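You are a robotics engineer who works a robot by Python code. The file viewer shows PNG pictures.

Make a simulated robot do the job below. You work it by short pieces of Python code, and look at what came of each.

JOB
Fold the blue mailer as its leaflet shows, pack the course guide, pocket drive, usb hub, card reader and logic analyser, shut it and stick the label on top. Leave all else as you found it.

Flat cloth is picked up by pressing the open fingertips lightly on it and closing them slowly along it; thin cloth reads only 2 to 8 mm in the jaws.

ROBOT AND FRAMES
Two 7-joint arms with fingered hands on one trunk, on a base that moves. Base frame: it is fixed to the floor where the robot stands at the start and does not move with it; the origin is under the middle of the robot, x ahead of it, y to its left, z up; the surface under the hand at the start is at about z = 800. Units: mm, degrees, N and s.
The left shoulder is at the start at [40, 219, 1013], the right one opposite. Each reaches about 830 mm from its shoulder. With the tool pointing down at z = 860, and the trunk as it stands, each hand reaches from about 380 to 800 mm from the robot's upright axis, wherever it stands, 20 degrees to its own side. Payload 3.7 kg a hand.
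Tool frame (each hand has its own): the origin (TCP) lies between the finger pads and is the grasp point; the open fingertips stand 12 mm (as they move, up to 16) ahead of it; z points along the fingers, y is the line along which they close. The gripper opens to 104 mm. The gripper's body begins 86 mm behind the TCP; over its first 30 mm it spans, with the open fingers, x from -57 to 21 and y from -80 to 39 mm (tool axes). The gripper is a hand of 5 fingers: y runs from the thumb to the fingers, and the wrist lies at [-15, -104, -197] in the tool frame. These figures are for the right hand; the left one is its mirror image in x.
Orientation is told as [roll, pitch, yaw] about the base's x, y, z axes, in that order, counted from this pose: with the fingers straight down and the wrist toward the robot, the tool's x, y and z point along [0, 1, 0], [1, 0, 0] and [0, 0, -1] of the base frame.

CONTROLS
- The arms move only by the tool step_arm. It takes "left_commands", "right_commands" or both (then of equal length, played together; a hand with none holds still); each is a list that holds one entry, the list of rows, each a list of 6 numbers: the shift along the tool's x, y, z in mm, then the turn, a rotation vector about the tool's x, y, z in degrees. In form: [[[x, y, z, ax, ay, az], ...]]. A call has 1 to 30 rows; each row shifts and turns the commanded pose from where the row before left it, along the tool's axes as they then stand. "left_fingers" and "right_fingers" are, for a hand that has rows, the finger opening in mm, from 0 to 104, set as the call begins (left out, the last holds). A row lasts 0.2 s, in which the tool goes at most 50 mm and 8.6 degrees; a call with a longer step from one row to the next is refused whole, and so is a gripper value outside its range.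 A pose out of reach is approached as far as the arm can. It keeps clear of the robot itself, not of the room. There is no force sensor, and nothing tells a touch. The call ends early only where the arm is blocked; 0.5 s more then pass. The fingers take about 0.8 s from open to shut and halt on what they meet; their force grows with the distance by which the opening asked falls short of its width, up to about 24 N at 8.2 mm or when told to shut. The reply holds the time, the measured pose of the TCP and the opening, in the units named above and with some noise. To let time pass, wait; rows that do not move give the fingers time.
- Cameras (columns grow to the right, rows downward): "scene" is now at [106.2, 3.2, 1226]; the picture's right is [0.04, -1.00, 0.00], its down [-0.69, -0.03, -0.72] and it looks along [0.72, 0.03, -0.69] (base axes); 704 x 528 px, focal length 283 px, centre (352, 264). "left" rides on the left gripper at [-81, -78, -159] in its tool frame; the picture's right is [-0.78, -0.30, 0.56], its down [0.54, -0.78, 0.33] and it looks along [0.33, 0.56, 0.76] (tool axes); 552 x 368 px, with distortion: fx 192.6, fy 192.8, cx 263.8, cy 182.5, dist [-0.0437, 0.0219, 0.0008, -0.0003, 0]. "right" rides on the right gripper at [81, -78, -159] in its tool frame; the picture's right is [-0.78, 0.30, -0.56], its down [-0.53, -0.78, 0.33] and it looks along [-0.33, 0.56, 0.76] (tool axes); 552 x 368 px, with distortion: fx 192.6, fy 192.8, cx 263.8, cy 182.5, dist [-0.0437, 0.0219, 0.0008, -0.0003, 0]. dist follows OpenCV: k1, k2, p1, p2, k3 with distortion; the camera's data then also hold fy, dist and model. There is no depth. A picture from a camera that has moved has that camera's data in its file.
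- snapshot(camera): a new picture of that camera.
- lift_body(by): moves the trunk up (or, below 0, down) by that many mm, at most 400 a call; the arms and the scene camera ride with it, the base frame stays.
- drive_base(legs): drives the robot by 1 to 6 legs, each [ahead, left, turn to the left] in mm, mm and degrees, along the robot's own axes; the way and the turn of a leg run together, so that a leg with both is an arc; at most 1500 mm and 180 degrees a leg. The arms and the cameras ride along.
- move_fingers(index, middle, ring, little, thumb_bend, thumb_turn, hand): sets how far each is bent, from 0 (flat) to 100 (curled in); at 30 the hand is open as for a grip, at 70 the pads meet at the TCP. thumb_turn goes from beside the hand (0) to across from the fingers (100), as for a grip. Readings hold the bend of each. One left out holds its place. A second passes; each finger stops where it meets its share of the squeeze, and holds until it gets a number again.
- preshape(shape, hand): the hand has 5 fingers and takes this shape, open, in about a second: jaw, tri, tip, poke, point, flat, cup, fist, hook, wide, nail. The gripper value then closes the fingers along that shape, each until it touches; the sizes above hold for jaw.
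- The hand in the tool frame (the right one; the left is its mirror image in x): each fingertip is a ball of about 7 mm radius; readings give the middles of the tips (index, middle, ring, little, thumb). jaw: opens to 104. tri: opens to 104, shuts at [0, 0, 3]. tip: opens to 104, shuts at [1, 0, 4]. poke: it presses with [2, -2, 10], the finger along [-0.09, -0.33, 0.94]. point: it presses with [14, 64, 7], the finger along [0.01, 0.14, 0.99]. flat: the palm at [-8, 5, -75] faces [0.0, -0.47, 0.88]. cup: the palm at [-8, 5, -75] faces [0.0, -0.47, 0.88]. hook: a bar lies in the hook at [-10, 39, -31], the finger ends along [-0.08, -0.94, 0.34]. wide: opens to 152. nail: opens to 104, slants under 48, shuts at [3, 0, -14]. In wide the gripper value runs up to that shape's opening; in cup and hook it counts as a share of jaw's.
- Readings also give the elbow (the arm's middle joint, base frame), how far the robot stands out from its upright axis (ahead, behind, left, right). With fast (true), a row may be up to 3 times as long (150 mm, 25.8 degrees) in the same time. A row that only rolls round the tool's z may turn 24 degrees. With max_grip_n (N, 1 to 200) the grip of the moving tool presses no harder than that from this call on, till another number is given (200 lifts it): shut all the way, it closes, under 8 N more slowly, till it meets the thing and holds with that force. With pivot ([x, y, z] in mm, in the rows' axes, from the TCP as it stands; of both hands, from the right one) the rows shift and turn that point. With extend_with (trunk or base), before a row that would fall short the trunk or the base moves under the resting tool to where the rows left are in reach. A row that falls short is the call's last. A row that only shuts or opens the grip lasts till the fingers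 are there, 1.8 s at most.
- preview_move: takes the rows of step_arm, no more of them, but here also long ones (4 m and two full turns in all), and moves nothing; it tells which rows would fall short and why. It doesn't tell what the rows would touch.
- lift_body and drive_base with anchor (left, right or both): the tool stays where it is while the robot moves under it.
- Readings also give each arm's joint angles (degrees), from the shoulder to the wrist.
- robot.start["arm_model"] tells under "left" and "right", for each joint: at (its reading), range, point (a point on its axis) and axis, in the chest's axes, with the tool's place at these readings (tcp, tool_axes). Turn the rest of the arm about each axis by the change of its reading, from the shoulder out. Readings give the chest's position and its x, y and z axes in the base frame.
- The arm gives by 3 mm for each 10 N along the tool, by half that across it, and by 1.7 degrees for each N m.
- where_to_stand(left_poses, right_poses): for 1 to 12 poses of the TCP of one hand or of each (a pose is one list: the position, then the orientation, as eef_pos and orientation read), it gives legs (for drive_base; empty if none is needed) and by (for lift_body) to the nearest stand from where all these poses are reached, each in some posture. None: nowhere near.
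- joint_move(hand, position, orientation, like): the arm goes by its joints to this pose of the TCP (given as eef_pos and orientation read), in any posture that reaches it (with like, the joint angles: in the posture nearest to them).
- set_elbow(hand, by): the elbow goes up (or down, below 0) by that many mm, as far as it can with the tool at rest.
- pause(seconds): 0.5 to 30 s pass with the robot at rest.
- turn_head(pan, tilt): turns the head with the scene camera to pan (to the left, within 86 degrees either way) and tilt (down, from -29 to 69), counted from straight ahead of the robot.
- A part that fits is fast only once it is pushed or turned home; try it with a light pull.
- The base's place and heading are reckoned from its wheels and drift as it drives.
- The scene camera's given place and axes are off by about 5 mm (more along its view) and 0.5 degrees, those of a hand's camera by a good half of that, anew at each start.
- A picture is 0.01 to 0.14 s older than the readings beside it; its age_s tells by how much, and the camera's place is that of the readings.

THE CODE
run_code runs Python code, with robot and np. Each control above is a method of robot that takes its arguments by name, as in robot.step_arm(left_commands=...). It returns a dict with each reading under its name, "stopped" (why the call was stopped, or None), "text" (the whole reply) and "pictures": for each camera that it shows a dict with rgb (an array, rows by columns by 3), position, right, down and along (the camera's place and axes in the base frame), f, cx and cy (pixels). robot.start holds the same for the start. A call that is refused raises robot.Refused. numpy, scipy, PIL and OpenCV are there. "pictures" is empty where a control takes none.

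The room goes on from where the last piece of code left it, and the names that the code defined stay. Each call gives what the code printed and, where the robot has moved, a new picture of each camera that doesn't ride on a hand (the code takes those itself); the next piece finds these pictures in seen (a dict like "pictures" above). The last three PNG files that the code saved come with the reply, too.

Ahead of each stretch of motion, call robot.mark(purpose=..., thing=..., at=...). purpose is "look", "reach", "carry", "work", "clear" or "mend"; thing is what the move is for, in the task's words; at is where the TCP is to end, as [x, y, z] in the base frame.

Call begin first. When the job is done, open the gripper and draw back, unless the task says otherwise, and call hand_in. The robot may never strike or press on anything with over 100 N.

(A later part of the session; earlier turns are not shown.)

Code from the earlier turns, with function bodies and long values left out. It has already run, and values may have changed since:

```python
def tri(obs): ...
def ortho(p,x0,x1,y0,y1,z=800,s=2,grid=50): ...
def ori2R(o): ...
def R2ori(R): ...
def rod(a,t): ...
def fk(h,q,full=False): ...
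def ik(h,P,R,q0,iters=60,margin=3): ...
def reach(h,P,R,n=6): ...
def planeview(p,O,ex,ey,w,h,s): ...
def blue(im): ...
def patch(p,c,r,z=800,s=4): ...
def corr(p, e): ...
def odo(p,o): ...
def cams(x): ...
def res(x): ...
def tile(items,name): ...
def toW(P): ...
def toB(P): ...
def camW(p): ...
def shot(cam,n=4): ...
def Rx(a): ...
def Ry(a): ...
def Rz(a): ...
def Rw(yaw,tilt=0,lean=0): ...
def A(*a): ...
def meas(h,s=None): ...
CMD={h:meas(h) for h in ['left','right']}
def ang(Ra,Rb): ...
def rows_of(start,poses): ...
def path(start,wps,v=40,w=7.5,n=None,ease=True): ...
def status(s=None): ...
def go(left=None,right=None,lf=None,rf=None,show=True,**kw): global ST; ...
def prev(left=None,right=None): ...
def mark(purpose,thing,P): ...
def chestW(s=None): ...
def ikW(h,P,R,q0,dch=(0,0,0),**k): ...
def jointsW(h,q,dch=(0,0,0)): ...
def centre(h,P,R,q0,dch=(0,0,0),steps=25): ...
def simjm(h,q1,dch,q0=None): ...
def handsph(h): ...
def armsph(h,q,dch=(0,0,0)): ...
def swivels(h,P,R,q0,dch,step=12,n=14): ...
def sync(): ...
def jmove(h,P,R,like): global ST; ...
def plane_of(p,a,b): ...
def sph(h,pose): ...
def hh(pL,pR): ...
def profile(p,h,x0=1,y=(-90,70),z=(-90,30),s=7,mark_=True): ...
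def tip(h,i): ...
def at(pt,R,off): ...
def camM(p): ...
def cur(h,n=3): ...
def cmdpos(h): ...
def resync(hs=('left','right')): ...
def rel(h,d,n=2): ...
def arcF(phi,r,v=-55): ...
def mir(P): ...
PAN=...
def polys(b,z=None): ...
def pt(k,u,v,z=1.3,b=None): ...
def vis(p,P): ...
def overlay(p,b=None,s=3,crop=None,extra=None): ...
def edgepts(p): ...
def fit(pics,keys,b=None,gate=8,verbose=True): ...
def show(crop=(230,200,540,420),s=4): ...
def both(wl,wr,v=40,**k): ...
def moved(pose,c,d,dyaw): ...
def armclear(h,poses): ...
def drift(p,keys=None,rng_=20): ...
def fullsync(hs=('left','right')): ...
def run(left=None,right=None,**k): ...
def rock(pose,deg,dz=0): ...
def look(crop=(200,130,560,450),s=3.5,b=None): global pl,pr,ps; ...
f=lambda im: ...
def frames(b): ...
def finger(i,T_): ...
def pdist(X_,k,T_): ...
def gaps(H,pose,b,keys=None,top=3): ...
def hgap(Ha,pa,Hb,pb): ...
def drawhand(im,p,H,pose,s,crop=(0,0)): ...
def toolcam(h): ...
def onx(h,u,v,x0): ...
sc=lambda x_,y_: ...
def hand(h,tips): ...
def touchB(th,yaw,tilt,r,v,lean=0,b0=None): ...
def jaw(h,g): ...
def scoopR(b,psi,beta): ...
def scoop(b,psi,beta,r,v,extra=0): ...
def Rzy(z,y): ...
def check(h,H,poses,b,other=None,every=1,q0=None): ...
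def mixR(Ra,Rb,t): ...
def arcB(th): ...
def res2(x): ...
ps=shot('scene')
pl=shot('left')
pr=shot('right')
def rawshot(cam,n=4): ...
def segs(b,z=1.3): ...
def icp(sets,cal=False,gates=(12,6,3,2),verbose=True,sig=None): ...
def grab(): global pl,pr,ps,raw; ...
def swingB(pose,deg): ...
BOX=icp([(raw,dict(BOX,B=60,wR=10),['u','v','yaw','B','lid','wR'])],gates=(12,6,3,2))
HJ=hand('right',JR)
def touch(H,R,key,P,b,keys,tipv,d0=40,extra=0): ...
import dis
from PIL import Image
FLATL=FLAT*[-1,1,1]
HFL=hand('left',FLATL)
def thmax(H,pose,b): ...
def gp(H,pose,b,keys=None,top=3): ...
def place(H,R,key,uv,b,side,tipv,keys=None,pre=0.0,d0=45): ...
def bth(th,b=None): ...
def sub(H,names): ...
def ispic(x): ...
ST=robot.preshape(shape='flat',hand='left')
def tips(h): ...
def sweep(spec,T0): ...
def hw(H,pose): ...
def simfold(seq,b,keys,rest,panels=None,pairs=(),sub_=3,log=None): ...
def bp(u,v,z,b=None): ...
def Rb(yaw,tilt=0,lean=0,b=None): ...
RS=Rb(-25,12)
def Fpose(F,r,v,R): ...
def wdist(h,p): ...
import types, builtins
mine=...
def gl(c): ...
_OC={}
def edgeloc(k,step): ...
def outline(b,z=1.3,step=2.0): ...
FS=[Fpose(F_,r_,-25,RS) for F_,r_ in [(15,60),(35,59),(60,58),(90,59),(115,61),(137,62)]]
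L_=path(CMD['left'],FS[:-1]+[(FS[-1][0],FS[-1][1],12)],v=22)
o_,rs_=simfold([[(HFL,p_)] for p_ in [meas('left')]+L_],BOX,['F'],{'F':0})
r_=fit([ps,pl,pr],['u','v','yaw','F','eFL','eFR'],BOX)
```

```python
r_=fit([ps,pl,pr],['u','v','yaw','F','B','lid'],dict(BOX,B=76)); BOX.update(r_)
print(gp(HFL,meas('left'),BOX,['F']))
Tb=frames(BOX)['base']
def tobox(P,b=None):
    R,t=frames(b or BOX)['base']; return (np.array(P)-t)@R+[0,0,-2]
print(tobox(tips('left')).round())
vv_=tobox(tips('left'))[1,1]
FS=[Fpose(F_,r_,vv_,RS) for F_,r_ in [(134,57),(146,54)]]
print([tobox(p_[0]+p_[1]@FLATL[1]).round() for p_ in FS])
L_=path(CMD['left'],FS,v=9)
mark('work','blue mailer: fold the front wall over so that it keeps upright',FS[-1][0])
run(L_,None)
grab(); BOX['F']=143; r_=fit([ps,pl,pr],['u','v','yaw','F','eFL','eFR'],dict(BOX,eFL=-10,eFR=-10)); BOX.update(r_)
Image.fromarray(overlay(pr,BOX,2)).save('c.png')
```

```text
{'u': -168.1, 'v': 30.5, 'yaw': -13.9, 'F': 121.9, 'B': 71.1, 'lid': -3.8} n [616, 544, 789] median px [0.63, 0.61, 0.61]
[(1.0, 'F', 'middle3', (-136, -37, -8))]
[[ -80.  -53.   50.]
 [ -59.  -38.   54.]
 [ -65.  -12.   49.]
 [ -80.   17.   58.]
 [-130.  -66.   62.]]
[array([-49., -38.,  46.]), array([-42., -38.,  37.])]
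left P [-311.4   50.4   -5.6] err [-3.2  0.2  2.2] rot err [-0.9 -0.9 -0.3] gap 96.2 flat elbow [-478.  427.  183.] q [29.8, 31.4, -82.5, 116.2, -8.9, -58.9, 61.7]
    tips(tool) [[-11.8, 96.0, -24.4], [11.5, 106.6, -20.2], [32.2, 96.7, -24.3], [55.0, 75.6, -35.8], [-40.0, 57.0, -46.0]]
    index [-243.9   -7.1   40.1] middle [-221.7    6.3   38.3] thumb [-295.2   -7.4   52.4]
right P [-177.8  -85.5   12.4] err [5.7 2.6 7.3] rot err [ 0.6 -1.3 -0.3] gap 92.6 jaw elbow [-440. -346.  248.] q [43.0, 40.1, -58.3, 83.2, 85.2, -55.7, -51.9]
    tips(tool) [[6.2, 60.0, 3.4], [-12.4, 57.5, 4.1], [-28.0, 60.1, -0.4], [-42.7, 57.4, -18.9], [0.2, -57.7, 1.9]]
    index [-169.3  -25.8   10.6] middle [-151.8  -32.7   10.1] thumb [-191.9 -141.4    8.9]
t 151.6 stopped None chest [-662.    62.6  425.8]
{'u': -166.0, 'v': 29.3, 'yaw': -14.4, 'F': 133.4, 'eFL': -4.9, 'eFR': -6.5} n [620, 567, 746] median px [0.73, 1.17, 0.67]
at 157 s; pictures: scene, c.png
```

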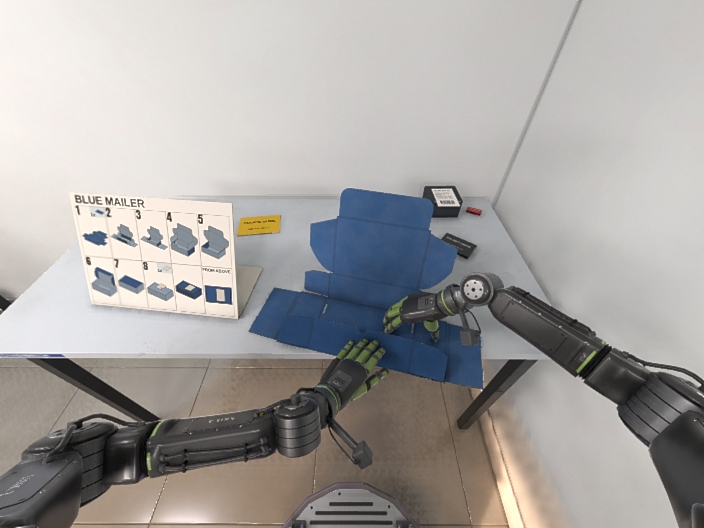

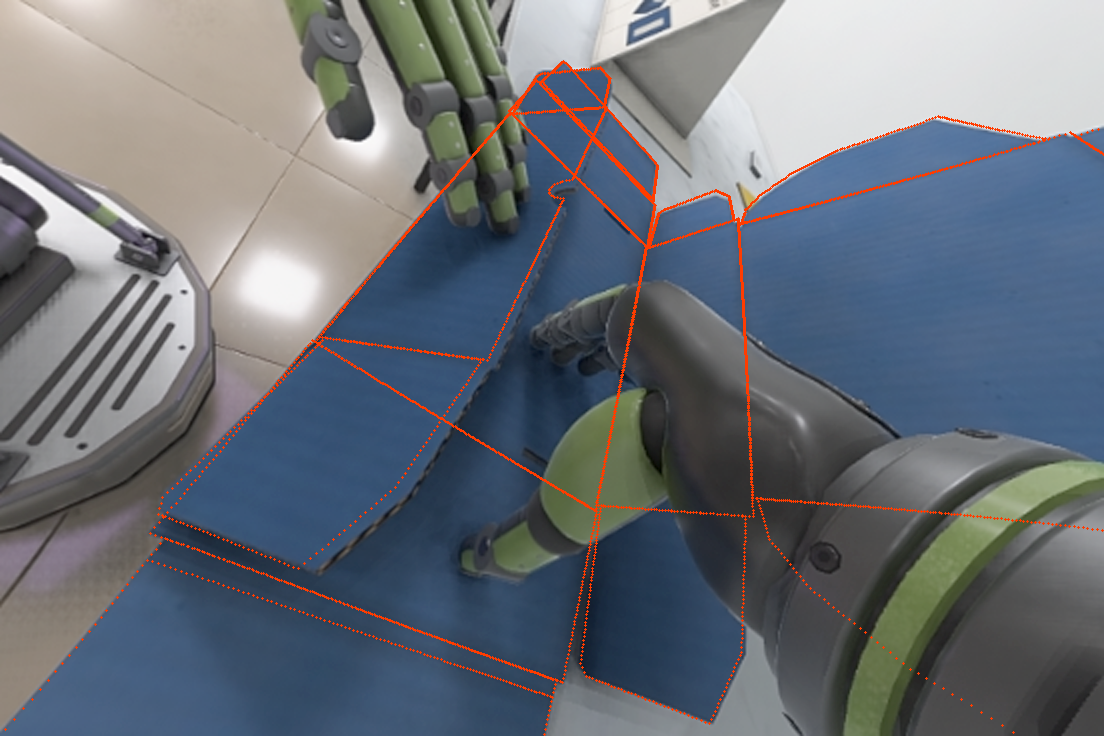

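```python
r_=fit([pr,ps],['F','eFL','eFR','B'],dict(BOX,F=141,eFL=-6,eFR=-6),gate=4); BOX.update(r_)
print(gp(HFL,meas('left'),BOX,['F']))
P_,R__=CMD['left']
mark('work','blue mailer: fold the front wall over so that it keeps upright',P_+[1,0,-7])
go([(P_+[0.5,0,-3.5],R__),(P_+[1,0,-7],R__),(P_+[1,0,-7],R__)],None)
grab(); r_=fit([pr,ps],['u','yaw','F','eFL','eFR','B'],dict(BOX,F=BOX['F']+5,eFL=-15,eFR=-15),gate=6); BOX.update(r_)
Image.fromarray(overlay(pr,BOX,2)).save('c.png')
```

```text
{'F': 137.4, 'eFL': -6.3, 'eFR': -7.1, 'B': 70.9} n [747, 620] median px [0.58, 0.71]
[(-0.9, 'F', 'middle3', (-135, -38, -6))]
left P [-307.8   49.9   -8.2] err [-0.7 -0.2  6.6] rot err [-1.2 -1.9 -0.1] gap 96.2 flat elbow [-484.  431.  184.] q [29.0, 31.4, -82.3, 115.1, -10.8, -57.2, 62.3]
    tips(tool) [[-11.8, 96.0, -24.4], [10.2, 108.7, -22.0], [32.2, 96.7, -24.3], [55.0, 75.6, -35.8], [-40.0, 57.0, -46.0]]
    index [-241.    -7.1   39.2] middle [-218.3    4.5   40. ] thumb [-292.5   -7.4   50.5]
right P [-179.2  -85.2   12.4] err [4.4 3.  7.3] rot err [ 0.2 -1.3 -0. ] gap 92.2 jaw elbow [-440. -346.  248.] q [43.1, 40.0, -58.4, 83.1, 85.2, -56.0, -52.2]
    tips(tool) [[6.2, 60.0, 3.4], [-10.8, 59.3, 4.6], [-28.0, 60.1, -0.4], [-42.7, 57.4, -18.9], [-0.7, -57.6, 1.1]]
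    index [-171.   -25.4   10.1] middle [-154.6  -30.     9.3] thumb [-192.1 -141.3   10.1]
t 157.9 stopped None chest [-662.3   62.6  425.8]
{'u': -164.4, 'yaw': -15.0, 'F': 140.9, 'eFL': -11.4, 'eFR': -10.7, 'B': 71.0} n [762, 606] median px [0.56, 0.65]
at 163 s; pictures: scene, c.png
```

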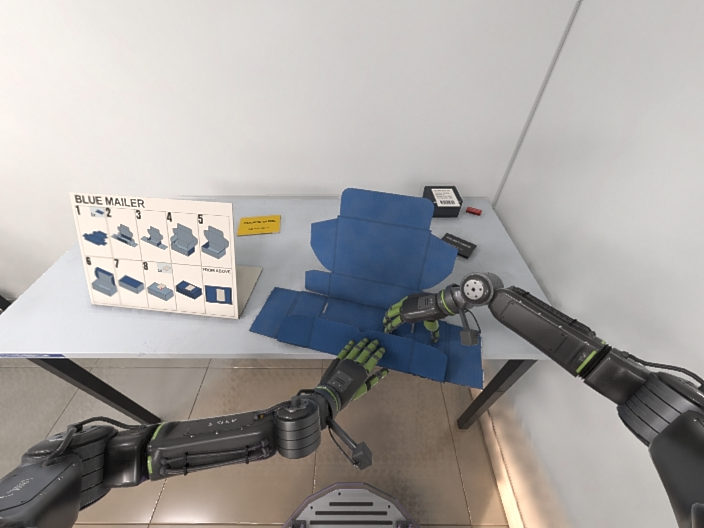

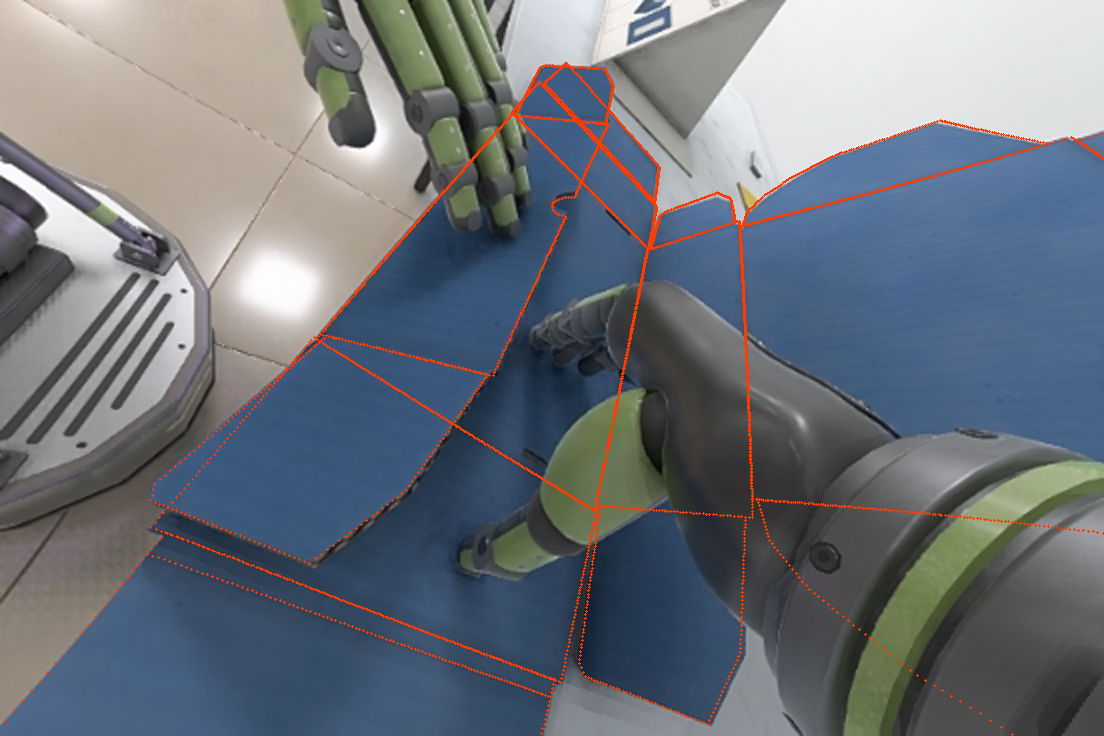

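```python
B1=dict(BOX,F=70,B=71,lid=-3,eFL=0,eFR=0,eBL=-6,eBR=-7)
def earpt(key,r,h):
    return ((-82-h if key[1]=='F' else 82+h),(122.5+r)*(1 if key[2]=='L' else -1))
def earpose(H,R,key,ang_,r,h,tipv,b,pre=0):
    return place(H,R,key,earpt(key,r,h),dict(b,**{key:ang_}),-1,tipv,keys=[key],pre=pre,d0=60)
ql=np.array(ST['left_joint angles'])
for yaw_,tl in [(-35,-20),(-50,-20),(-50,-30)]:
    R__=Rb(yaw_,tl); print(yaw_,tl)
    for a_,ti,r__ in [(0,2,55),(45,1,52),(90,1,52),(120,0,55),(140,0,58)]:
        p_=earpose(HFL,R__,'eFL',a_,r__,38,FLATL[ti],B1)
        print('  F',a_,tobox(p_[0]+p_[1]@FLATL[1]).round(),gaps(HFL,p_,dict(B1,eFL=a_),top=2),ikW('left',*p_,ql)[0].round())
    for a_,ti,r__ in [(0,0,55),(45,0,52),(90,1,52),(120,2,55),(140,2,58)]:
        p_=earpose(HFL,R__,'eBL',a_,r__,35,FLATL[ti],B1)
        print('  B',a_,tobox(p_[0]+p_[1]@FLATL[1]).round(),gaps(HFL,p_,dict(B1,eBL=a_,eFL=68),top=2),ikW('left',*p_,ql)[0].round(),armclear('left',[p_])[0])
```

```text
-35 -20
  F 0 [-114.  153.   25.] [(-0.2, 'eFL', 'ring2', (-138, 178, -8)), (21.2, 'table', 'middle3')] [ 62.  62. -91. 119.  62. -58.  12.]
  F 45 [-66. 166.  45.] [(-0.4, 'eFL', 'middle2', (-140, 178, -8)), (23.6, 'F', 'index3', (-133, 152, 14))] [ 67.  58. -89. 110.  70. -60.   6.]
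  F 90 [-46. 145.  53.] [(-0.0, 'eFL', 'index3', (-133, 157, -7)), (13.2, 'F', 'thumb3', (-179, 128, 10))] [ 68.  53. -88. 108.  70. -63.   8.]
  F 120 [-25. 116.  47.] [(-0.0, 'eFL', 'index3', (-120, 178, -7)), (18.1, 'F', 'thumb3', (-166, 99, 28))] [ 68.  46. -88. 105.  68. -64.  11.]
  F 140 [-33.  97.  44.] [(-0.0, 'eFL', 'index3', (-120, 180, -7)), (10.4, 'F', 'thumb3', (-166, 80, 20))] [ 66.  45. -88. 107.  66. -65.  15.]
  B 0 [171. 191.   7.] [(-7.1, 'eBL', 'thumb3', (142, 178, -2)), (1.6, 'table', 'middle3')] [ 72.   3. -87.   8. 100. -61. -51.] [29.]
  B 45 [108. 202.  29.] [(0.0, 'eBL', 'thumb3', (137, 207, -4)), (23.4, 'table', 'middle3')] [ 74.  30. -92.  58.  91. -59. -24.] [41.]
  B 90 [ 44. 145.  49.] [(-0.0, 'eBL', 'index3', (116, 197, -7)), (19.7, 'eFL', 'thumb2', (-164, 207, 21))] [ 72.  39. -89.  86.  78. -62.  -2.] [121.]
  B 120 [29. 94. 47.] [(-0.4, 'eBL', 'middle3', (110, 194, -7)), (39.4, 'base', 'middle3', (29, 94, 49))] [ 70.  36. -88.  92.  71. -64.   8.] [170.]
  B 140 [37. 66. 44.] [(0.0, 'eBL', 'middle3', (110, 202, -7)), (36.6, 'base', 'middle3', (37, 66, 46))] [ 69.  32. -87.  91.  69. -65.  10.] [191.]
-50 -20
  F 0 [-125.  155.   23.] [(-0.1, 'eFL', 'little3', (-135, 203, -6)), (23.3, 'table', 'ring3')] [ 70.  63. -99. 114.  74. -53. -11.]
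  F 45 [-66. 166.  45.] [(-0.3, 'eFL', 'middle2', (-139, 180, -8)), (28.4, 'F', 'index3', (-134, 158, 11))] [ 75.  56. -98. 103.  82. -56. -18.]
  F 90 [-46. 139.  53.] [(-0.0, 'eFL', 'index3', (-134, 154, -7)), (17.5, 'F', 'thumb3', (-180, 138, 8))] [ 76.  51. -96. 101.  82. -58. -14.]
  F 120 [-22. 110.  47.] [(-0.0, 'eFL', 'index3', (-120, 178, -7)), (18.5, 'F', 'thumb3', (-166, 109, 28))] [ 75.  44. -96.  97.  81. -58. -12.]
  F 140 [-30.  91.  44.] [(-0.0, 'eFL', 'index3', (-120, 180, -7)), (10.8, 'F', 'thumb3', (-166, 90, 20))] [ 74.  43. -95.  99.  78. -59.  -7.]
  B 0 [174. 185.   7.] [(-5.8, 'eBL', 'thumb2', (149, 195, 4)), (1.6, 'table', 'middle3')] [ 74.  13. -97.  25. 109. -59. -59.] [23.]
  B 45 [ 92. 177.  35.] [(-0.0, 'eBL', 'index2', (147, 193, -9)), (28.4, 'oL', 'middle3', (92, 177, 37))] [ 77.  28. -96.  54.  99. -60. -43.] [35.]
  B 90 [ 44. 139.  49.] [(-0.0, 'eBL', 'index3', (115, 199, -7)), (13.4, 'eFL', 'thumb3', (-155, 212, 15))] [ 77.  37. -96.  77.  91. -59. -26.] [90.]
  B 120 [25. 92. 46.] [(-0.3, 'eBL', 'middle3', (108, 198, -7)), (31.7, 'eFL', 'thumb2', (-180, 184, 34))] [ 76.  36. -95.  85.  84. -59. -15.] [137.]
  B 140 [36. 64. 43.] [(-0.2, 'eBL', 'middle3', (108, 204, -5)), (34.8, 'base', 'middle3', (36, 64, 45))] [ 75.  31. -95.  83.  83. -60. -13.] [157.]
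-50 -30
  F 0 [-129.  156.   21.] [(-0.4, 'eFL', 'little3', (-137, 200, -7)), (22.3, 'table', 'ring3')] [ 70.  57. -95. 113.  72. -68.  -6.]
  F 45 [-69. 168.  45.] [(-0.3, 'eFL', 'middle2', (-139, 180, -8)), (29.6, 'F', 'index3', (-135, 160, 10))] [ 75.  50. -94. 101.  79. -71. -13.]
  F 90 [-46. 140.  53.] [(-0.0, 'eFL', 'index2', (-151, 162, -8)), (21.1, 'F', 'thumb3', (-184, 133, 14))] [ 76.  44. -92.  98.  80. -73. -10.]
  F 120 [-23. 111.  45.] [(-0.0, 'eFL', 'index3', (-120, 178, -7)), (24.7, 'F', 'thumb3', (-169, 104, 34))] [ 76.  38. -93.  93.  79. -72.  -9.]
  F 140 [-31.  92.  42.] [(-0.0, 'eFL', 'index3', (-120, 180, -7)), (17.0, 'F', 'thumb3', (-169, 86, 26))] [ 74.  37. -92.  95.  77. -73.  -5.]
  B 0 [173. 186.   5.] [(-2.4, 'eBL', 'thumb3', (150, 184, -6)), (-0.0, 'table', 'middle3')] [ 76.  10. -98.  25. 100. -65. -51.] [53.]
  B 45 [ 92. 178.  33.] [(-0.0, 'eBL', 'index2', (149, 188, -9)), (26.6, 'oL', 'middle3', (92, 178, 35))] [ 78.  22. -94.  48.  92. -71. -39.] [44.]
  B 90 [ 44. 140.  49.] [(0.0, 'eBL', 'index3', (117, 199, -7)), (23.7, 'eFL', 'thumb3', (-150, 216, 28))] [ 78.  30. -93.  72.  86. -72. -23.] [102.]
  B 120 [25. 92. 45.] [(-0.0, 'eBL', 'middle3', (106, 197, -7)), (37.0, 'base', 'middle3', (25, 92, 47))] [ 76.  29. -92.  80.  81. -73. -13.] [148.]
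  B 140 [35. 65. 41.] [(0.0, 'eBL', 'middle3', (106, 204, -6)), (33.3, 'base', 'middle3', (35, 65, 43))] [ 76.  24. -92.  77.  81. -73. -11.] [167.]
at 163 s; pictures: none, as the robot has not moved
```

```python
JL=jaw('left',104); HJL=hand('left',JL)
for yaw_,tl in [(0,-24),(-20,-24),(20,-24)]:
    R__=Rb(yaw_,tl); print(yaw_,tl)
    for a_,ti,r__ in [(-6,0,52),(25,0,52),(55,0,55),(90,0,55),(115,0,55),(138,0,55)]:
        p_=earpose(HJL,R__,'eBL',a_,r__,38,JL[ti],B1)
        print('  B',a_,tobox(p_[0]+p_[1]@JL[0]).round(),gaps(HJL,p_,dict(B1,eBL=a_,eFL=68),top=3),ikW('left',*p_,ql)[0].round(),armclear('left',[p_])[0])
```

```text
0 -24
  B -6 [109. 173.  30.] [(-2.0, 'wL', 'index1', (195, 172, 8)), (-0.4, 'eBL', 'middle3', (119, 191, -7)), (24.1, 'table', 'middle3')] [ 69.  15. -75.  48.  65. -71.  18.] [111.]
  B 25 [ 82. 174.  39.] [(-0.4, 'eBL', 'index2', (155, 174, -9)), (18.7, 'wL', 'index1', (170, 173, 20)), (22.6, 'eFL', 'thumb3', (-147, 221, -21))] [ 68.  21. -75.  62.  63. -74.  24.] [114.]
  B 55 [ 57. 162.  48.] [(-0.2, 'eBL', 'index2', (155, 177, -8)), (18.3, 'eFL', 'thumb3', (-164, 198, -18)), (31.8, 'wL', 'middle1', (166, 179, 32))] [ 66.  25. -74.  72.  61. -77.  30.] [126.]
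  B 90 [ 42. 132.  53.] [(-0.4, 'eBL', 'index2', (146, 176, -8)), (11.8, 'eFL', 'thumb3', (-173, 175, 5)), (36.5, 'wL', 'middle1', (165, 149, 48))] [ 64.  25. -72.  78.  59. -81.  35.] [153.]
  B 115 [ 43. 109.  53.] [(-0.0, 'eBL', 'index2', (137, 175, -8)), (23.2, 'eFL', 'thumb3', (-173, 167, 27)), (35.1, 'wL', 'middle1', (165, 126, 47))] [ 64.  22. -72.  78.  57. -82.  37.] [176.]
  B 138 [51. 89. 50.] [(-0.3, 'eBL', 'index2', (137, 176, -8)), (25.9, 'B', 'middle2', (160, 106, 38)), (25.9, 'lid', 'middle2', (158, 106, 38))] [ 64.  18. -71.  75.  55. -82.  38.] [197.]
-20 -24
  B -6 [109. 173.  30.] [(-2.6, 'wL', 'index1', (195, 171, 9)), (-0.1, 'eBL', 'index2', (155, 170, -9)), (23.9, 'table', 'middle3')] [ 73.  13. -83.  40.  79. -67.  -9.] [92.]
  B 25 [ 84. 175.  39.] [(-0.3, 'eBL', 'index2', (155, 171, -9)), (14.5, 'wL', 'middle1', (186, 185, 15)), (30.6, 'oL', 'middle3', (90, 191, 40))] [ 73.  21. -83.  54.  77. -68.  -2.] [95.]
  B 55 [ 59. 166.  47.] [(-0.1, 'eBL', 'index2', (155, 176, -9)), (23.4, 'wL', 'middle1', (168, 173, 26)), (38.6, 'oL', 'middle3', (65, 182, 48))] [ 72.  26. -82.  66.  74. -70.   5.] [112.]
  B 90 [ 42. 136.  53.] [(-0.1, 'eBL', 'index2', (155, 178, -8)), (31.2, 'eFL', 'thumb3', (-171, 198, -29)), (31.9, 'wL', 'middle1', (167, 144, 44))] [ 71.  26. -81.  74.  71. -73.  12.] [144.]
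  B 115 [ 42. 111.  53.] [(-0.1, 'eBL', 'index2', (146, 178, -9)), (14.4, 'eFL', 'thumb3', (-171, 188, -6)), (30.7, 'wL', 'ring2', (161, 137, 42))] [ 70.  24. -80.  75.  69. -74.  15.] [168.]
  B 138 [50. 91. 51.] [(0.0, 'eBL', 'middle2', (154, 162, -9)), (12.6, 'eFL', 'thumb3', (-166, 186, 15)), (20.5, 'B', 'ring2', (144, 118, 32))] [ 70.  20. -80.  72.  68. -74.  16.] [186.]
20 -24
  B -6 [116. 172.  28.] [(-7.2, 'wL', 'palm', (206, 171, 9)), (-0.0, 'eBL', 'ring3', (119, 206, -3)), (21.5, 'table', 'middle3')] [ 66.  11. -67.  47.  53. -76.  39.] [131.]
  B 25 [ 81. 173.  40.] [(-0.3, 'eBL', 'index2', (155, 178, -8)), (9.6, 'eFL', 'thumb3', (-146, 210, 16)), (21.5, 'wL', 'index1', (175, 176, 26))] [ 63.  19. -66.  64.  52. -82.  46.] [119.]
  B 55 [ 56. 161.  48.] [(0.0, 'eBL', 'index3', (120, 178, -7)), (13.9, 'eFL', 'thumb3', (-163, 186, 19)), (36.6, 'wL', 'index1', (162, 165, 43))] [ 61.  22. -65.  74.  50. -86.  50.] [126.]
  B 90 [ 42. 131.  53.] [(0.0, 'eBL', 'index3', (120, 178, -7)), (36.3, 'eFL', 'thumb3', (-172, 165, 43)), (44.2, 'B', 'index2', (137, 134, 54))] [ 59.  20. -64.  79.  48. -90.  55.] [155.]
  B 115 [ 44. 107.  53.] [(0.0, 'eBL', 'index3', (120, 178, -7)), (40.6, 'wL', 'middle1', (163, 131, 53)), (41.1, 'B', 'middle2', (158, 130, 52))] [ 58.  17. -63.  79.  46. -91.  56.] [179.]
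  B 138 [53. 88. 50.] [(-0.2, 'eBL', 'index2', (137, 174, -8)), (31.0, 'B', 'middle2', (158, 111, 43)), (31.0, 'lid', 'middle2', (156, 111, 43))] [ 58.  13. -63.  75.  44. -91.  56.] [198.]
at 163 s; pictures: none, as the robot has not moved
```

```python
RE=Rb(-36,-20)
def mt(u,v,z,R,t=None): return at(bp(u,v,z),R,FLATL[1] if t is None else t)
rel_=[mt(-58,-36,54,RS),mt(-86,-26,58,RS),mt(-116,0,50,mixR(RS,RE,0.25)),mt(-138,70,36,mixR(RS,RE,0.7)),mt(-132,148,28,RE)]
La=path(CMD['left'],rel_,v=32)
o_,rs_=simfold([[(HFL,p_)] for p_ in [meas('left')]+La],dict(BOX,eFL=0,eFR=0),['F','eFL'],{'F':70,'eFL':0})
print([(round(x['F']),round(x['eFL'])) for x in o_])
arc=[mt(-100,162,32,RE),mt(-66,166,44,RE),mt(-42,146,51,RE),mt(-28,114,47,RE),mt(-42,92,42,RE),mt(-54,88,40,RE)]
Lb=path(La[-1],arc,v=24)
o2_,rs_=simfold([[(HFL,p_)] for p_ in [La[-1]]+Lb],o_[-1],['F','eFL'],rs_,log=2)
print(rs_,len(La),len(Lb),armclear('left',La+Lb), min(hgap(HFL,p_,HJ,meas('right'))[0] for p_ in La+Lb))
```

```text
[(139, 0), (131, 0), (104, 0), (79, 0), (71, 0), (71, 0), (71, 0), (71, 0), (71, 0), (71, 0), (71, 0)]
{'F': 71, 'eFL': 0} [(16.6, 'eFL', 'little3'), (30.5, 'table', 'ring3')]
{'F': 71, 'eFL': 0} [(7.6, 'eFL', 'ring2'), (27.1, 'table', 'middle3')]
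{'F': 74, 'eFL': 9} [(-0.0, 'eFL', 'ring2'), (26.5, 'table', 'middle3')]
{'F': 77, 'eFL': 25} [(-0.0, 'eFL', 'middle3'), (22.8, 'F', 'index3')]
{'F': 76, 'eFL': 46} [(-0.1, 'eFL', 'middle3'), (22.8, 'F', 'index3')]
{'F': 91, 'eFL': 73} [(-0.8, 'eFL', 'index3'), (11.2, 'F', 'index2')]
{'F': 79, 'eFL': 109} [(-3.2, 'eFL', 'index3'), (6.1, 'F', 'thumb3')]
{'F': 65, 'eFL': 126} [(-0.2, 'eFL', 'index3'), (21.5, 'F', 'thumb3')]
{'F': 61, 'eFL': 147} [(-0.3, 'eFL', 'index3'), (12.5, 'F', 'thumb3')]
{'F': 58, 'eFL': 156} [(-0.3, 'eFL', 'index3'), (8.5, 'F', 'thumb3')]
{'F': np.float64(71.3208211745507), 'eFL': np.float64(81.17074321819686)} 10 9 (array([320., 319., 310., 294., 272., 249., 228., 204., 176., 162., 152., 136., 125., 122., 132., 149., 168., 186., 191.]), array([ 63.,  46., -85., 111.,  62., -67.,  16.])) 45
at 163 s; pictures: none, as the robot has not moved
```

```python
def dense(H,st=3.5):
    S,N=H; o=[S[0]]; n=[N[0]]
    for i in range(1,len(S)):
        if N[i]==N[i-1] and N[i] not in('palm','wrist','cam','bracket'):
            d=np.linalg.norm(S[i,:3]-S[i-1,:3]); m=int(np.ceil(d/st))
            for j in range(1,m): o.append(S[i-1]+(S[i]-S[i-1])*j/m); n.append(N[i])
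        o.append(S[i]); n.append(N[i])
    return (np.array(o),n)
HFLd=dense(HFL); HJd=dense(HJ); HJLd=dense(HJL)
o2_,rs_=simfold([[(HFLd,p_)] for p_ in path(La[-1],arc,v=12)],o_[-1],['F','eFL'],{'F':70,'eFL':0},log=2,sub_=1.5)
```

```text
{'F': 70, 'eFL': 0} [(10.3, 'eFL', 'little3'), (29.0, 'table', 'ring3')]
{'F': 70, 'eFL': 0} [(0.2, 'eFL', 'ring2'), (25.4, 'table', 'middle3')]
{'F': 72, 'eFL': 8} [(-0.0, 'eFL', 'ring2'), (25.9, 'table', 'middle3')]
{'F': 74, 'eFL': 16} [(-0.0, 'eFL', 'ring2'), (26.1, 'F', 'index3')]
{'F': 77, 'eFL': 23} [(-0.0, 'eFL', 'middle2'), (23.1, 'F', 'index3')]
{'F': 76, 'eFL': 36} [(-0.0, 'eFL', 'middle3'), (22.0, 'F', 'index3')]
{'F': 75, 'eFL': 46} [(-0.1, 'eFL', 'middle3'), (23.4, 'F', 'index3')]
{'F': 79, 'eFL': 57} [(-0.2, 'eFL', 'index3'), (20.3, 'F', 'thumb3')]
{'F': 72, 'eFL': 83} [(-0.3, 'eFL', 'index3'), (12.0, 'F', 'thumb3')]
{'F': 68, 'eFL': 98} [(-0.2, 'eFL', 'index3'), (14.8, 'F', 'thumb3')]
{'F': 65, 'eFL': 110} [(-0.2, 'eFL', 'index3'), (19.7, 'F', 'thumb3')]
{'F': 64, 'eFL': 119} [(-0.2, 'eFL', 'index3'), (22.5, 'F', 'thumb3')]
{'F': 63, 'eFL': 129} [(-0.2, 'eFL', 'index3'), (21.7, 'F', 'thumb3')]
{'F': 61, 'eFL': 141} [(-0.2, 'eFL', 'index3'), (16.8, 'F', 'thumb3')]
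{'F': 59, 'eFL': 151} [(-0.3, 'eFL', 'index3'), (11.5, 'F', 'thumb3')]
{'F': 57, 'eFL': 155} [(-0.3, 'eFL', 'index3'), (9.5, 'F', 'thumb3')]
at 163 s; pictures: none, as the robot has not moved
```

```python
mark('reach','blue mailer: front left ear',La[-1][0])
run(La,None)
grab(); BOX.update(F=72,eFL=-2,eFR=-2)
r_=fit([ps,pl,pr],['F'],BOX,gate=20); r_=fit([ps,pl,pr],['u','v','yaw','F','eFL','eFR','B'],r_); BOX.update(r_)
Image.fromarray(overlay(ps,BOX,3,(190,180,560,480))).save('a.png'); Image.fromarray(overlay(pl,BOX,2)).save('b.png'); Image.fromarray(overlay(pr,BOX,2)).save('c.png')
```

```text
left P [-328.9  283.5   45.8] err [ 1.  -1.1  2. ] rot err [0.1 0.2 0.1] gap 96.2 flat elbow [-487.  555.  342.] q [57.0, 63.5, -86.0, 122.3, 60.0, -59.9, 11.9]
    tips(tool) [[-11.8, 96.0, -24.4], [11.5, 106.2, -19.3], [32.2, 96.7, -24.3], [55.0, 75.6, -35.8], [-40.0, 57.0, -46.0]]
    index [-275.9  199.6   35.6] middle [-252.9  208.2   27.2] thumb [-316.2  204.5   69.4]
right P [-178.8  -85.1   12.4] err [4.8 3.  7.3] rot err [ 0.4 -1.1  0.3] gap 92.1 jaw elbow [-440. -345.  253.] q [43.0, 40.0, -58.4, 83.0, 85.4, -56.1, -52.6]
    tips(tool) [[6.2, 60.0, 3.4], [-10.8, 59.3, 4.6], [-28.0, 60.1, -0.4], [-42.7, 57.4, -18.9], [1.1, -57.8, 0.8]]
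    index [-170.9  -25.3   10.3] middle [-154.5  -29.9    9.3] thumb [-193.2 -141.1   10.3]
t 166.7 stopped None chest [-660.2   63.7  428.8]
{'F': 83.6} n [604, 364, 658] median px [0.64, 0.71, 0.76]
{'u': -164.2, 'v': 29.8, 'yaw': -15.1, 'F': 83.3, 'eFL': -1.0, 'eFR': -2.0, 'B': 71.2} n [604, 364, 655] median px [0.67, 0.68, 0.67]
at 172 s; pictures: scene, a.png, b.png, c.png
```

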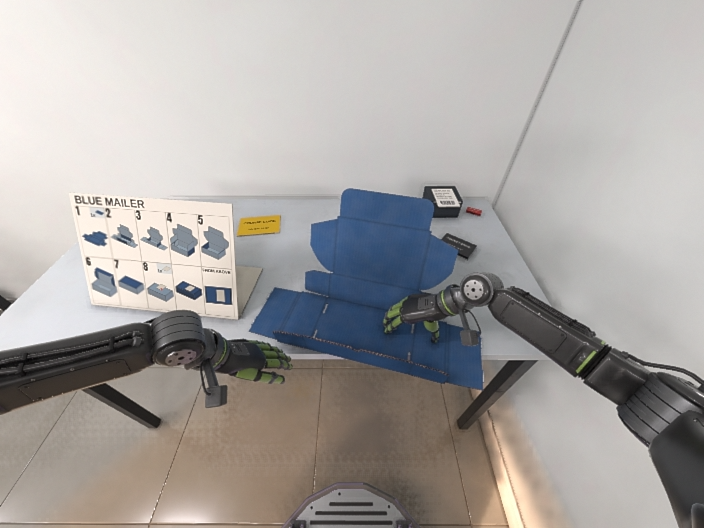

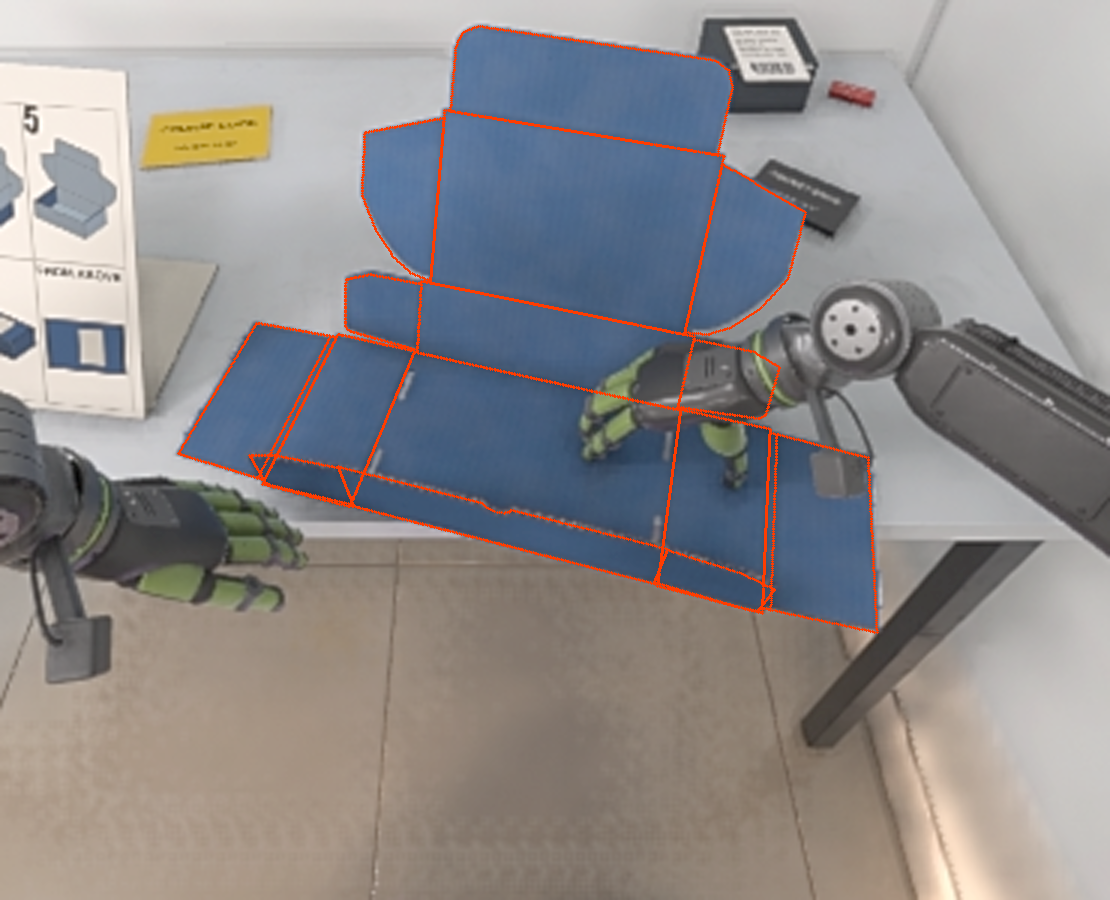

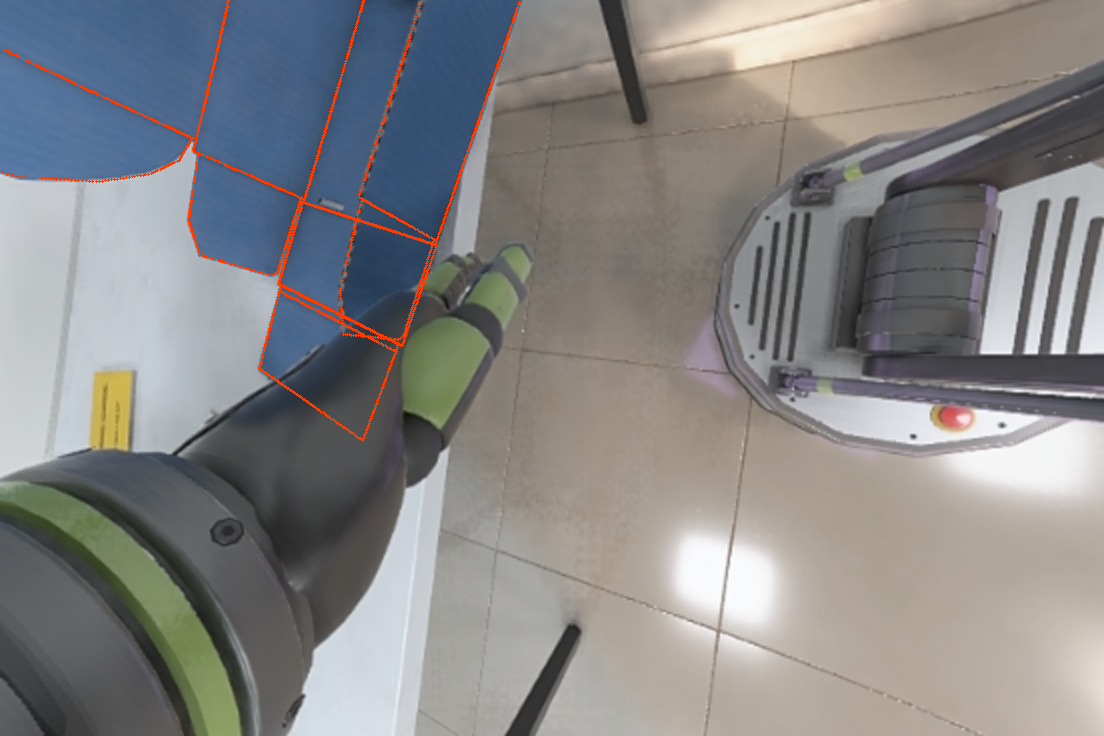

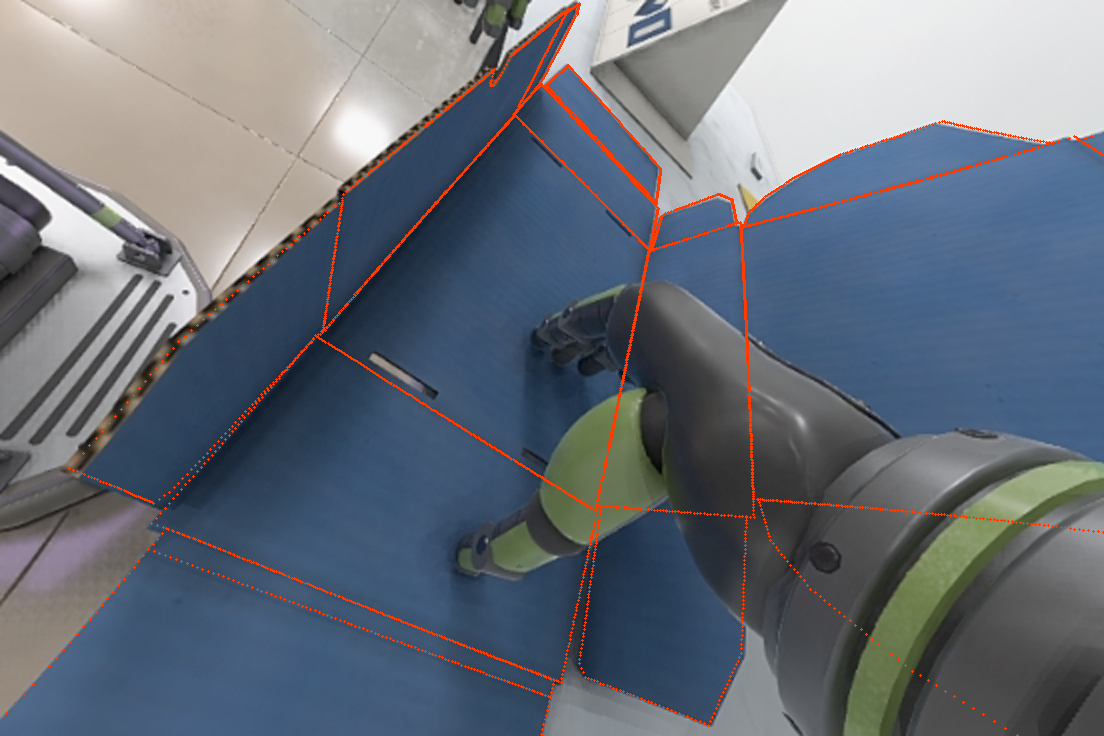

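```python
arc=[mt(-90,162,32,RE),mt(-56,166,38,RE),mt(-33,146,42,RE),mt(-20,114,42,RE),mt(-32,92,38,RE),mt(-39,89,38,RE)]
Lb=path(CMD['left'],arc,v=24)
o2_,rs_=simfold([[(HFLd,p_)] for p_ in [CMD['left']]+Lb],BOX,['F','eFL'],{'F':83,'eFL':0},log=2,sub_=1.5)
assert 135<o2_[-1]['eFL']<152
mark('work','blue mailer: fold the front left ear in',Lb[-1][0])
run(Lb+[Lb[-1]]*3,None)
grab(); BOX.update(F=o2_[-1]['F'],eFL=o2_[-1]['eFL'])
r_=fit([ps,pl,pr],['u','v','yaw','F','eFL'],BOX,gate=12); BOX.update(r_)
Image.fromarray(overlay(ps,BOX,3,(190,180,560,480))).save('a.png'); Image.fromarray(overlay(pl,BOX,2)).save('b.png'); Image.fromarray(overlay(pr,BOX,2)).save('c.png')
```

```text
{'F': 83, 'eFL': 0} [(28.8, 'eFL', 'little3'), (30.5, 'table', 'ring3')]
{'F': 83, 'eFL': 0} [(18.8, 'eFL', 'little3'), (27.1, 'table', 'middle3')]
{'F': 83, 'eFL': 1} [(-0.0, 'eFL', 'ring2'), (25.5, 'table', 'middle3')]
{'F': 87, 'eFL': 18} [(-0.1, 'eFL', 'middle3'), (24.6, 'F', 'index3')]
{'F': 87, 'eFL': 41} [(-0.1, 'eFL', 'middle3'), (22.3, 'F', 'index3')]
{'F': 93, 'eFL': 62} [(-0.3, 'eFL', 'index3'), (17.5, 'F', 'index2')]
{'F': 89, 'eFL': 105} [(-0.3, 'eFL', 'index3'), (-0.2, 'F', 'thumb3')]
{'F': 95, 'eFL': 135} [(-0.5, 'F', 'thumb3'), (-0.3, 'eFL', 'index2')]
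{'F': 90, 'eFL': 157} [(-0.4, 'F', 'thumb3'), (-0.2, 'eFL', 'index2')]
{'F': 83, 'eFL': 161} [(-0.3, 'F', 'thumb3'), (-0.3, 'eFL', 'index2')]
Traceback (most recent call last):
  File "code111", line 4, in <module>
    assert 135<o2_[-1]['eFL']<152
           ^^^^^^^^^^^^^^^^^^^^^^
AssertionError
at 172 s; pictures: none, as the robot has not moved
```

```python
RE2=Rb(-38,-30)
arc=[mt(-90,162,34,mixR(RE,RE2,0.4)),mt(-56,168,41,mixR(RE,RE2,0.8)),mt(-30,148,46,RE2),mt(-16,118,46,RE2),mt(-22,98,44,RE2),mt(-29,92,44,RE2)]
Lb=path(CMD['left'],arc,v=24)
o2_,rs_=simfold([[(HFLd,p_)] for p_ in [CMD['left']]+Lb],BOX,['F','eFL'],{'F':83,'eFL':0},log=2,sub_=1.5)
print(armclear('left',Lb))
assert 135<o2_[-1]['eFL']<152
mark('work','blue mailer: fold the front left ear in',Lb[-1][0])
run(Lb+[Lb[-1]]*3,None)
grab(); BOX.update(F=o2_[-1]['F'],eFL=o2_[-1]['eFL'])
r_=fit([ps,pl,pr],['u','v','yaw','F','eFL'],BOX,gate=12); BOX.update(r_)
Image.fromarray(overlay(ps,BOX,3,(190,180,560,480))).save('a.png'); Image.fromarray(overlay(pl,BOX,2)).save('b.png'); Image.fromarray(overlay(pr,BOX,2)).save('c.png')
```

```text
{'F': 83, 'eFL': 0} [(28.8, 'eFL', 'little3'), (30.5, 'table', 'ring3')]
{'F': 83, 'eFL': 0} [(18.3, 'eFL', 'little3'), (27.6, 'table', 'middle3')]
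{'F': 83, 'eFL': 2} [(-0.0, 'eFL', 'ring2'), (26.7, 'table', 'middle3')]
{'F': 87, 'eFL': 17} [(-0.0, 'eFL', 'ring2'), (25.6, 'F', 'index3')]
{'F': 88, 'eFL': 36} [(-0.1, 'eFL', 'middle3'), (23.5, 'F', 'index3')]
{'F': 87, 'eFL': 55} [(-0.1, 'eFL', 'middle3'), (20.0, 'F', 'thumb3')]
{'F': 83, 'eFL': 90} [(-0.1, 'eFL', 'index3'), (10.1, 'F', 'thumb3')]
{'F': 78, 'eFL': 112} [(-0.2, 'eFL', 'index3'), (21.9, 'F', 'thumb3')]
{'F': 75, 'eFL': 132} [(-0.2, 'eFL', 'index3'), (21.8, 'F', 'thumb3')]
{'F': 73, 'eFL': 141} [(-0.2, 'eFL', 'index3'), (17.8, 'F', 'thumb3')]
(array([153., 138., 126., 118., 119., 134., 155., 177., 185.]), array([ 69.,  37., -85.,  99.,  71., -78.,  10.]))
left P [-241.2  202.7   78.2] err [-2.1 -1.  -0.3] rot err [-0.1  0.5  0.2] gap 0.2 flat elbow [-372.  457.  335.] q [68.7, 37.0, -85.1, 100.0, 70.9, -78.2, 10.3]
    tips(tool) [[-11.4, 97.9, -25.7], [11.5, 106.2, -19.3], [32.7, 98.6, -23.7], [55.0, 75.6, -35.8], [-40.0, 57.0, -46.0]]
    index [-191.6  117.9   51.3] middle [-171.   128.5   41.4] thumb [-229.4  120.9   89.6]
right P [-178.2  -85.5   12.6] err [5.3 2.7 7.5] rot err [ 0.4 -1.1  0.1] gap 92.1 jaw elbow [-442. -353.  252.] q [43.0, 40.2, -58.4, 83.4, 85.2, -56.0, -52.1]
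    tips(tool) [[6.2, 60.0, 3.4], [-10.8, 59.3, 4.6], [-28.0, 60.1, -0.4], [-42.7, 57.4, -18.9], [1.9, -56.7, 0.7]]
    index [-170.1  -25.7   10.6] middle [-153.7  -30.3    9.6] thumb [-193.3 -140.1   10.5]
t 175.1 stopped None chest [-659.8   62.4  428.7]
{'u': -164.5, 'v': 29.4, 'yaw': -15.1, 'F': 75.2, 'eFL': 140.6} n [563, 442, 632] median px [0.73, 0.98, 0.73]
at 180 s; pictures: scene, a.png, b.png, c.png
```

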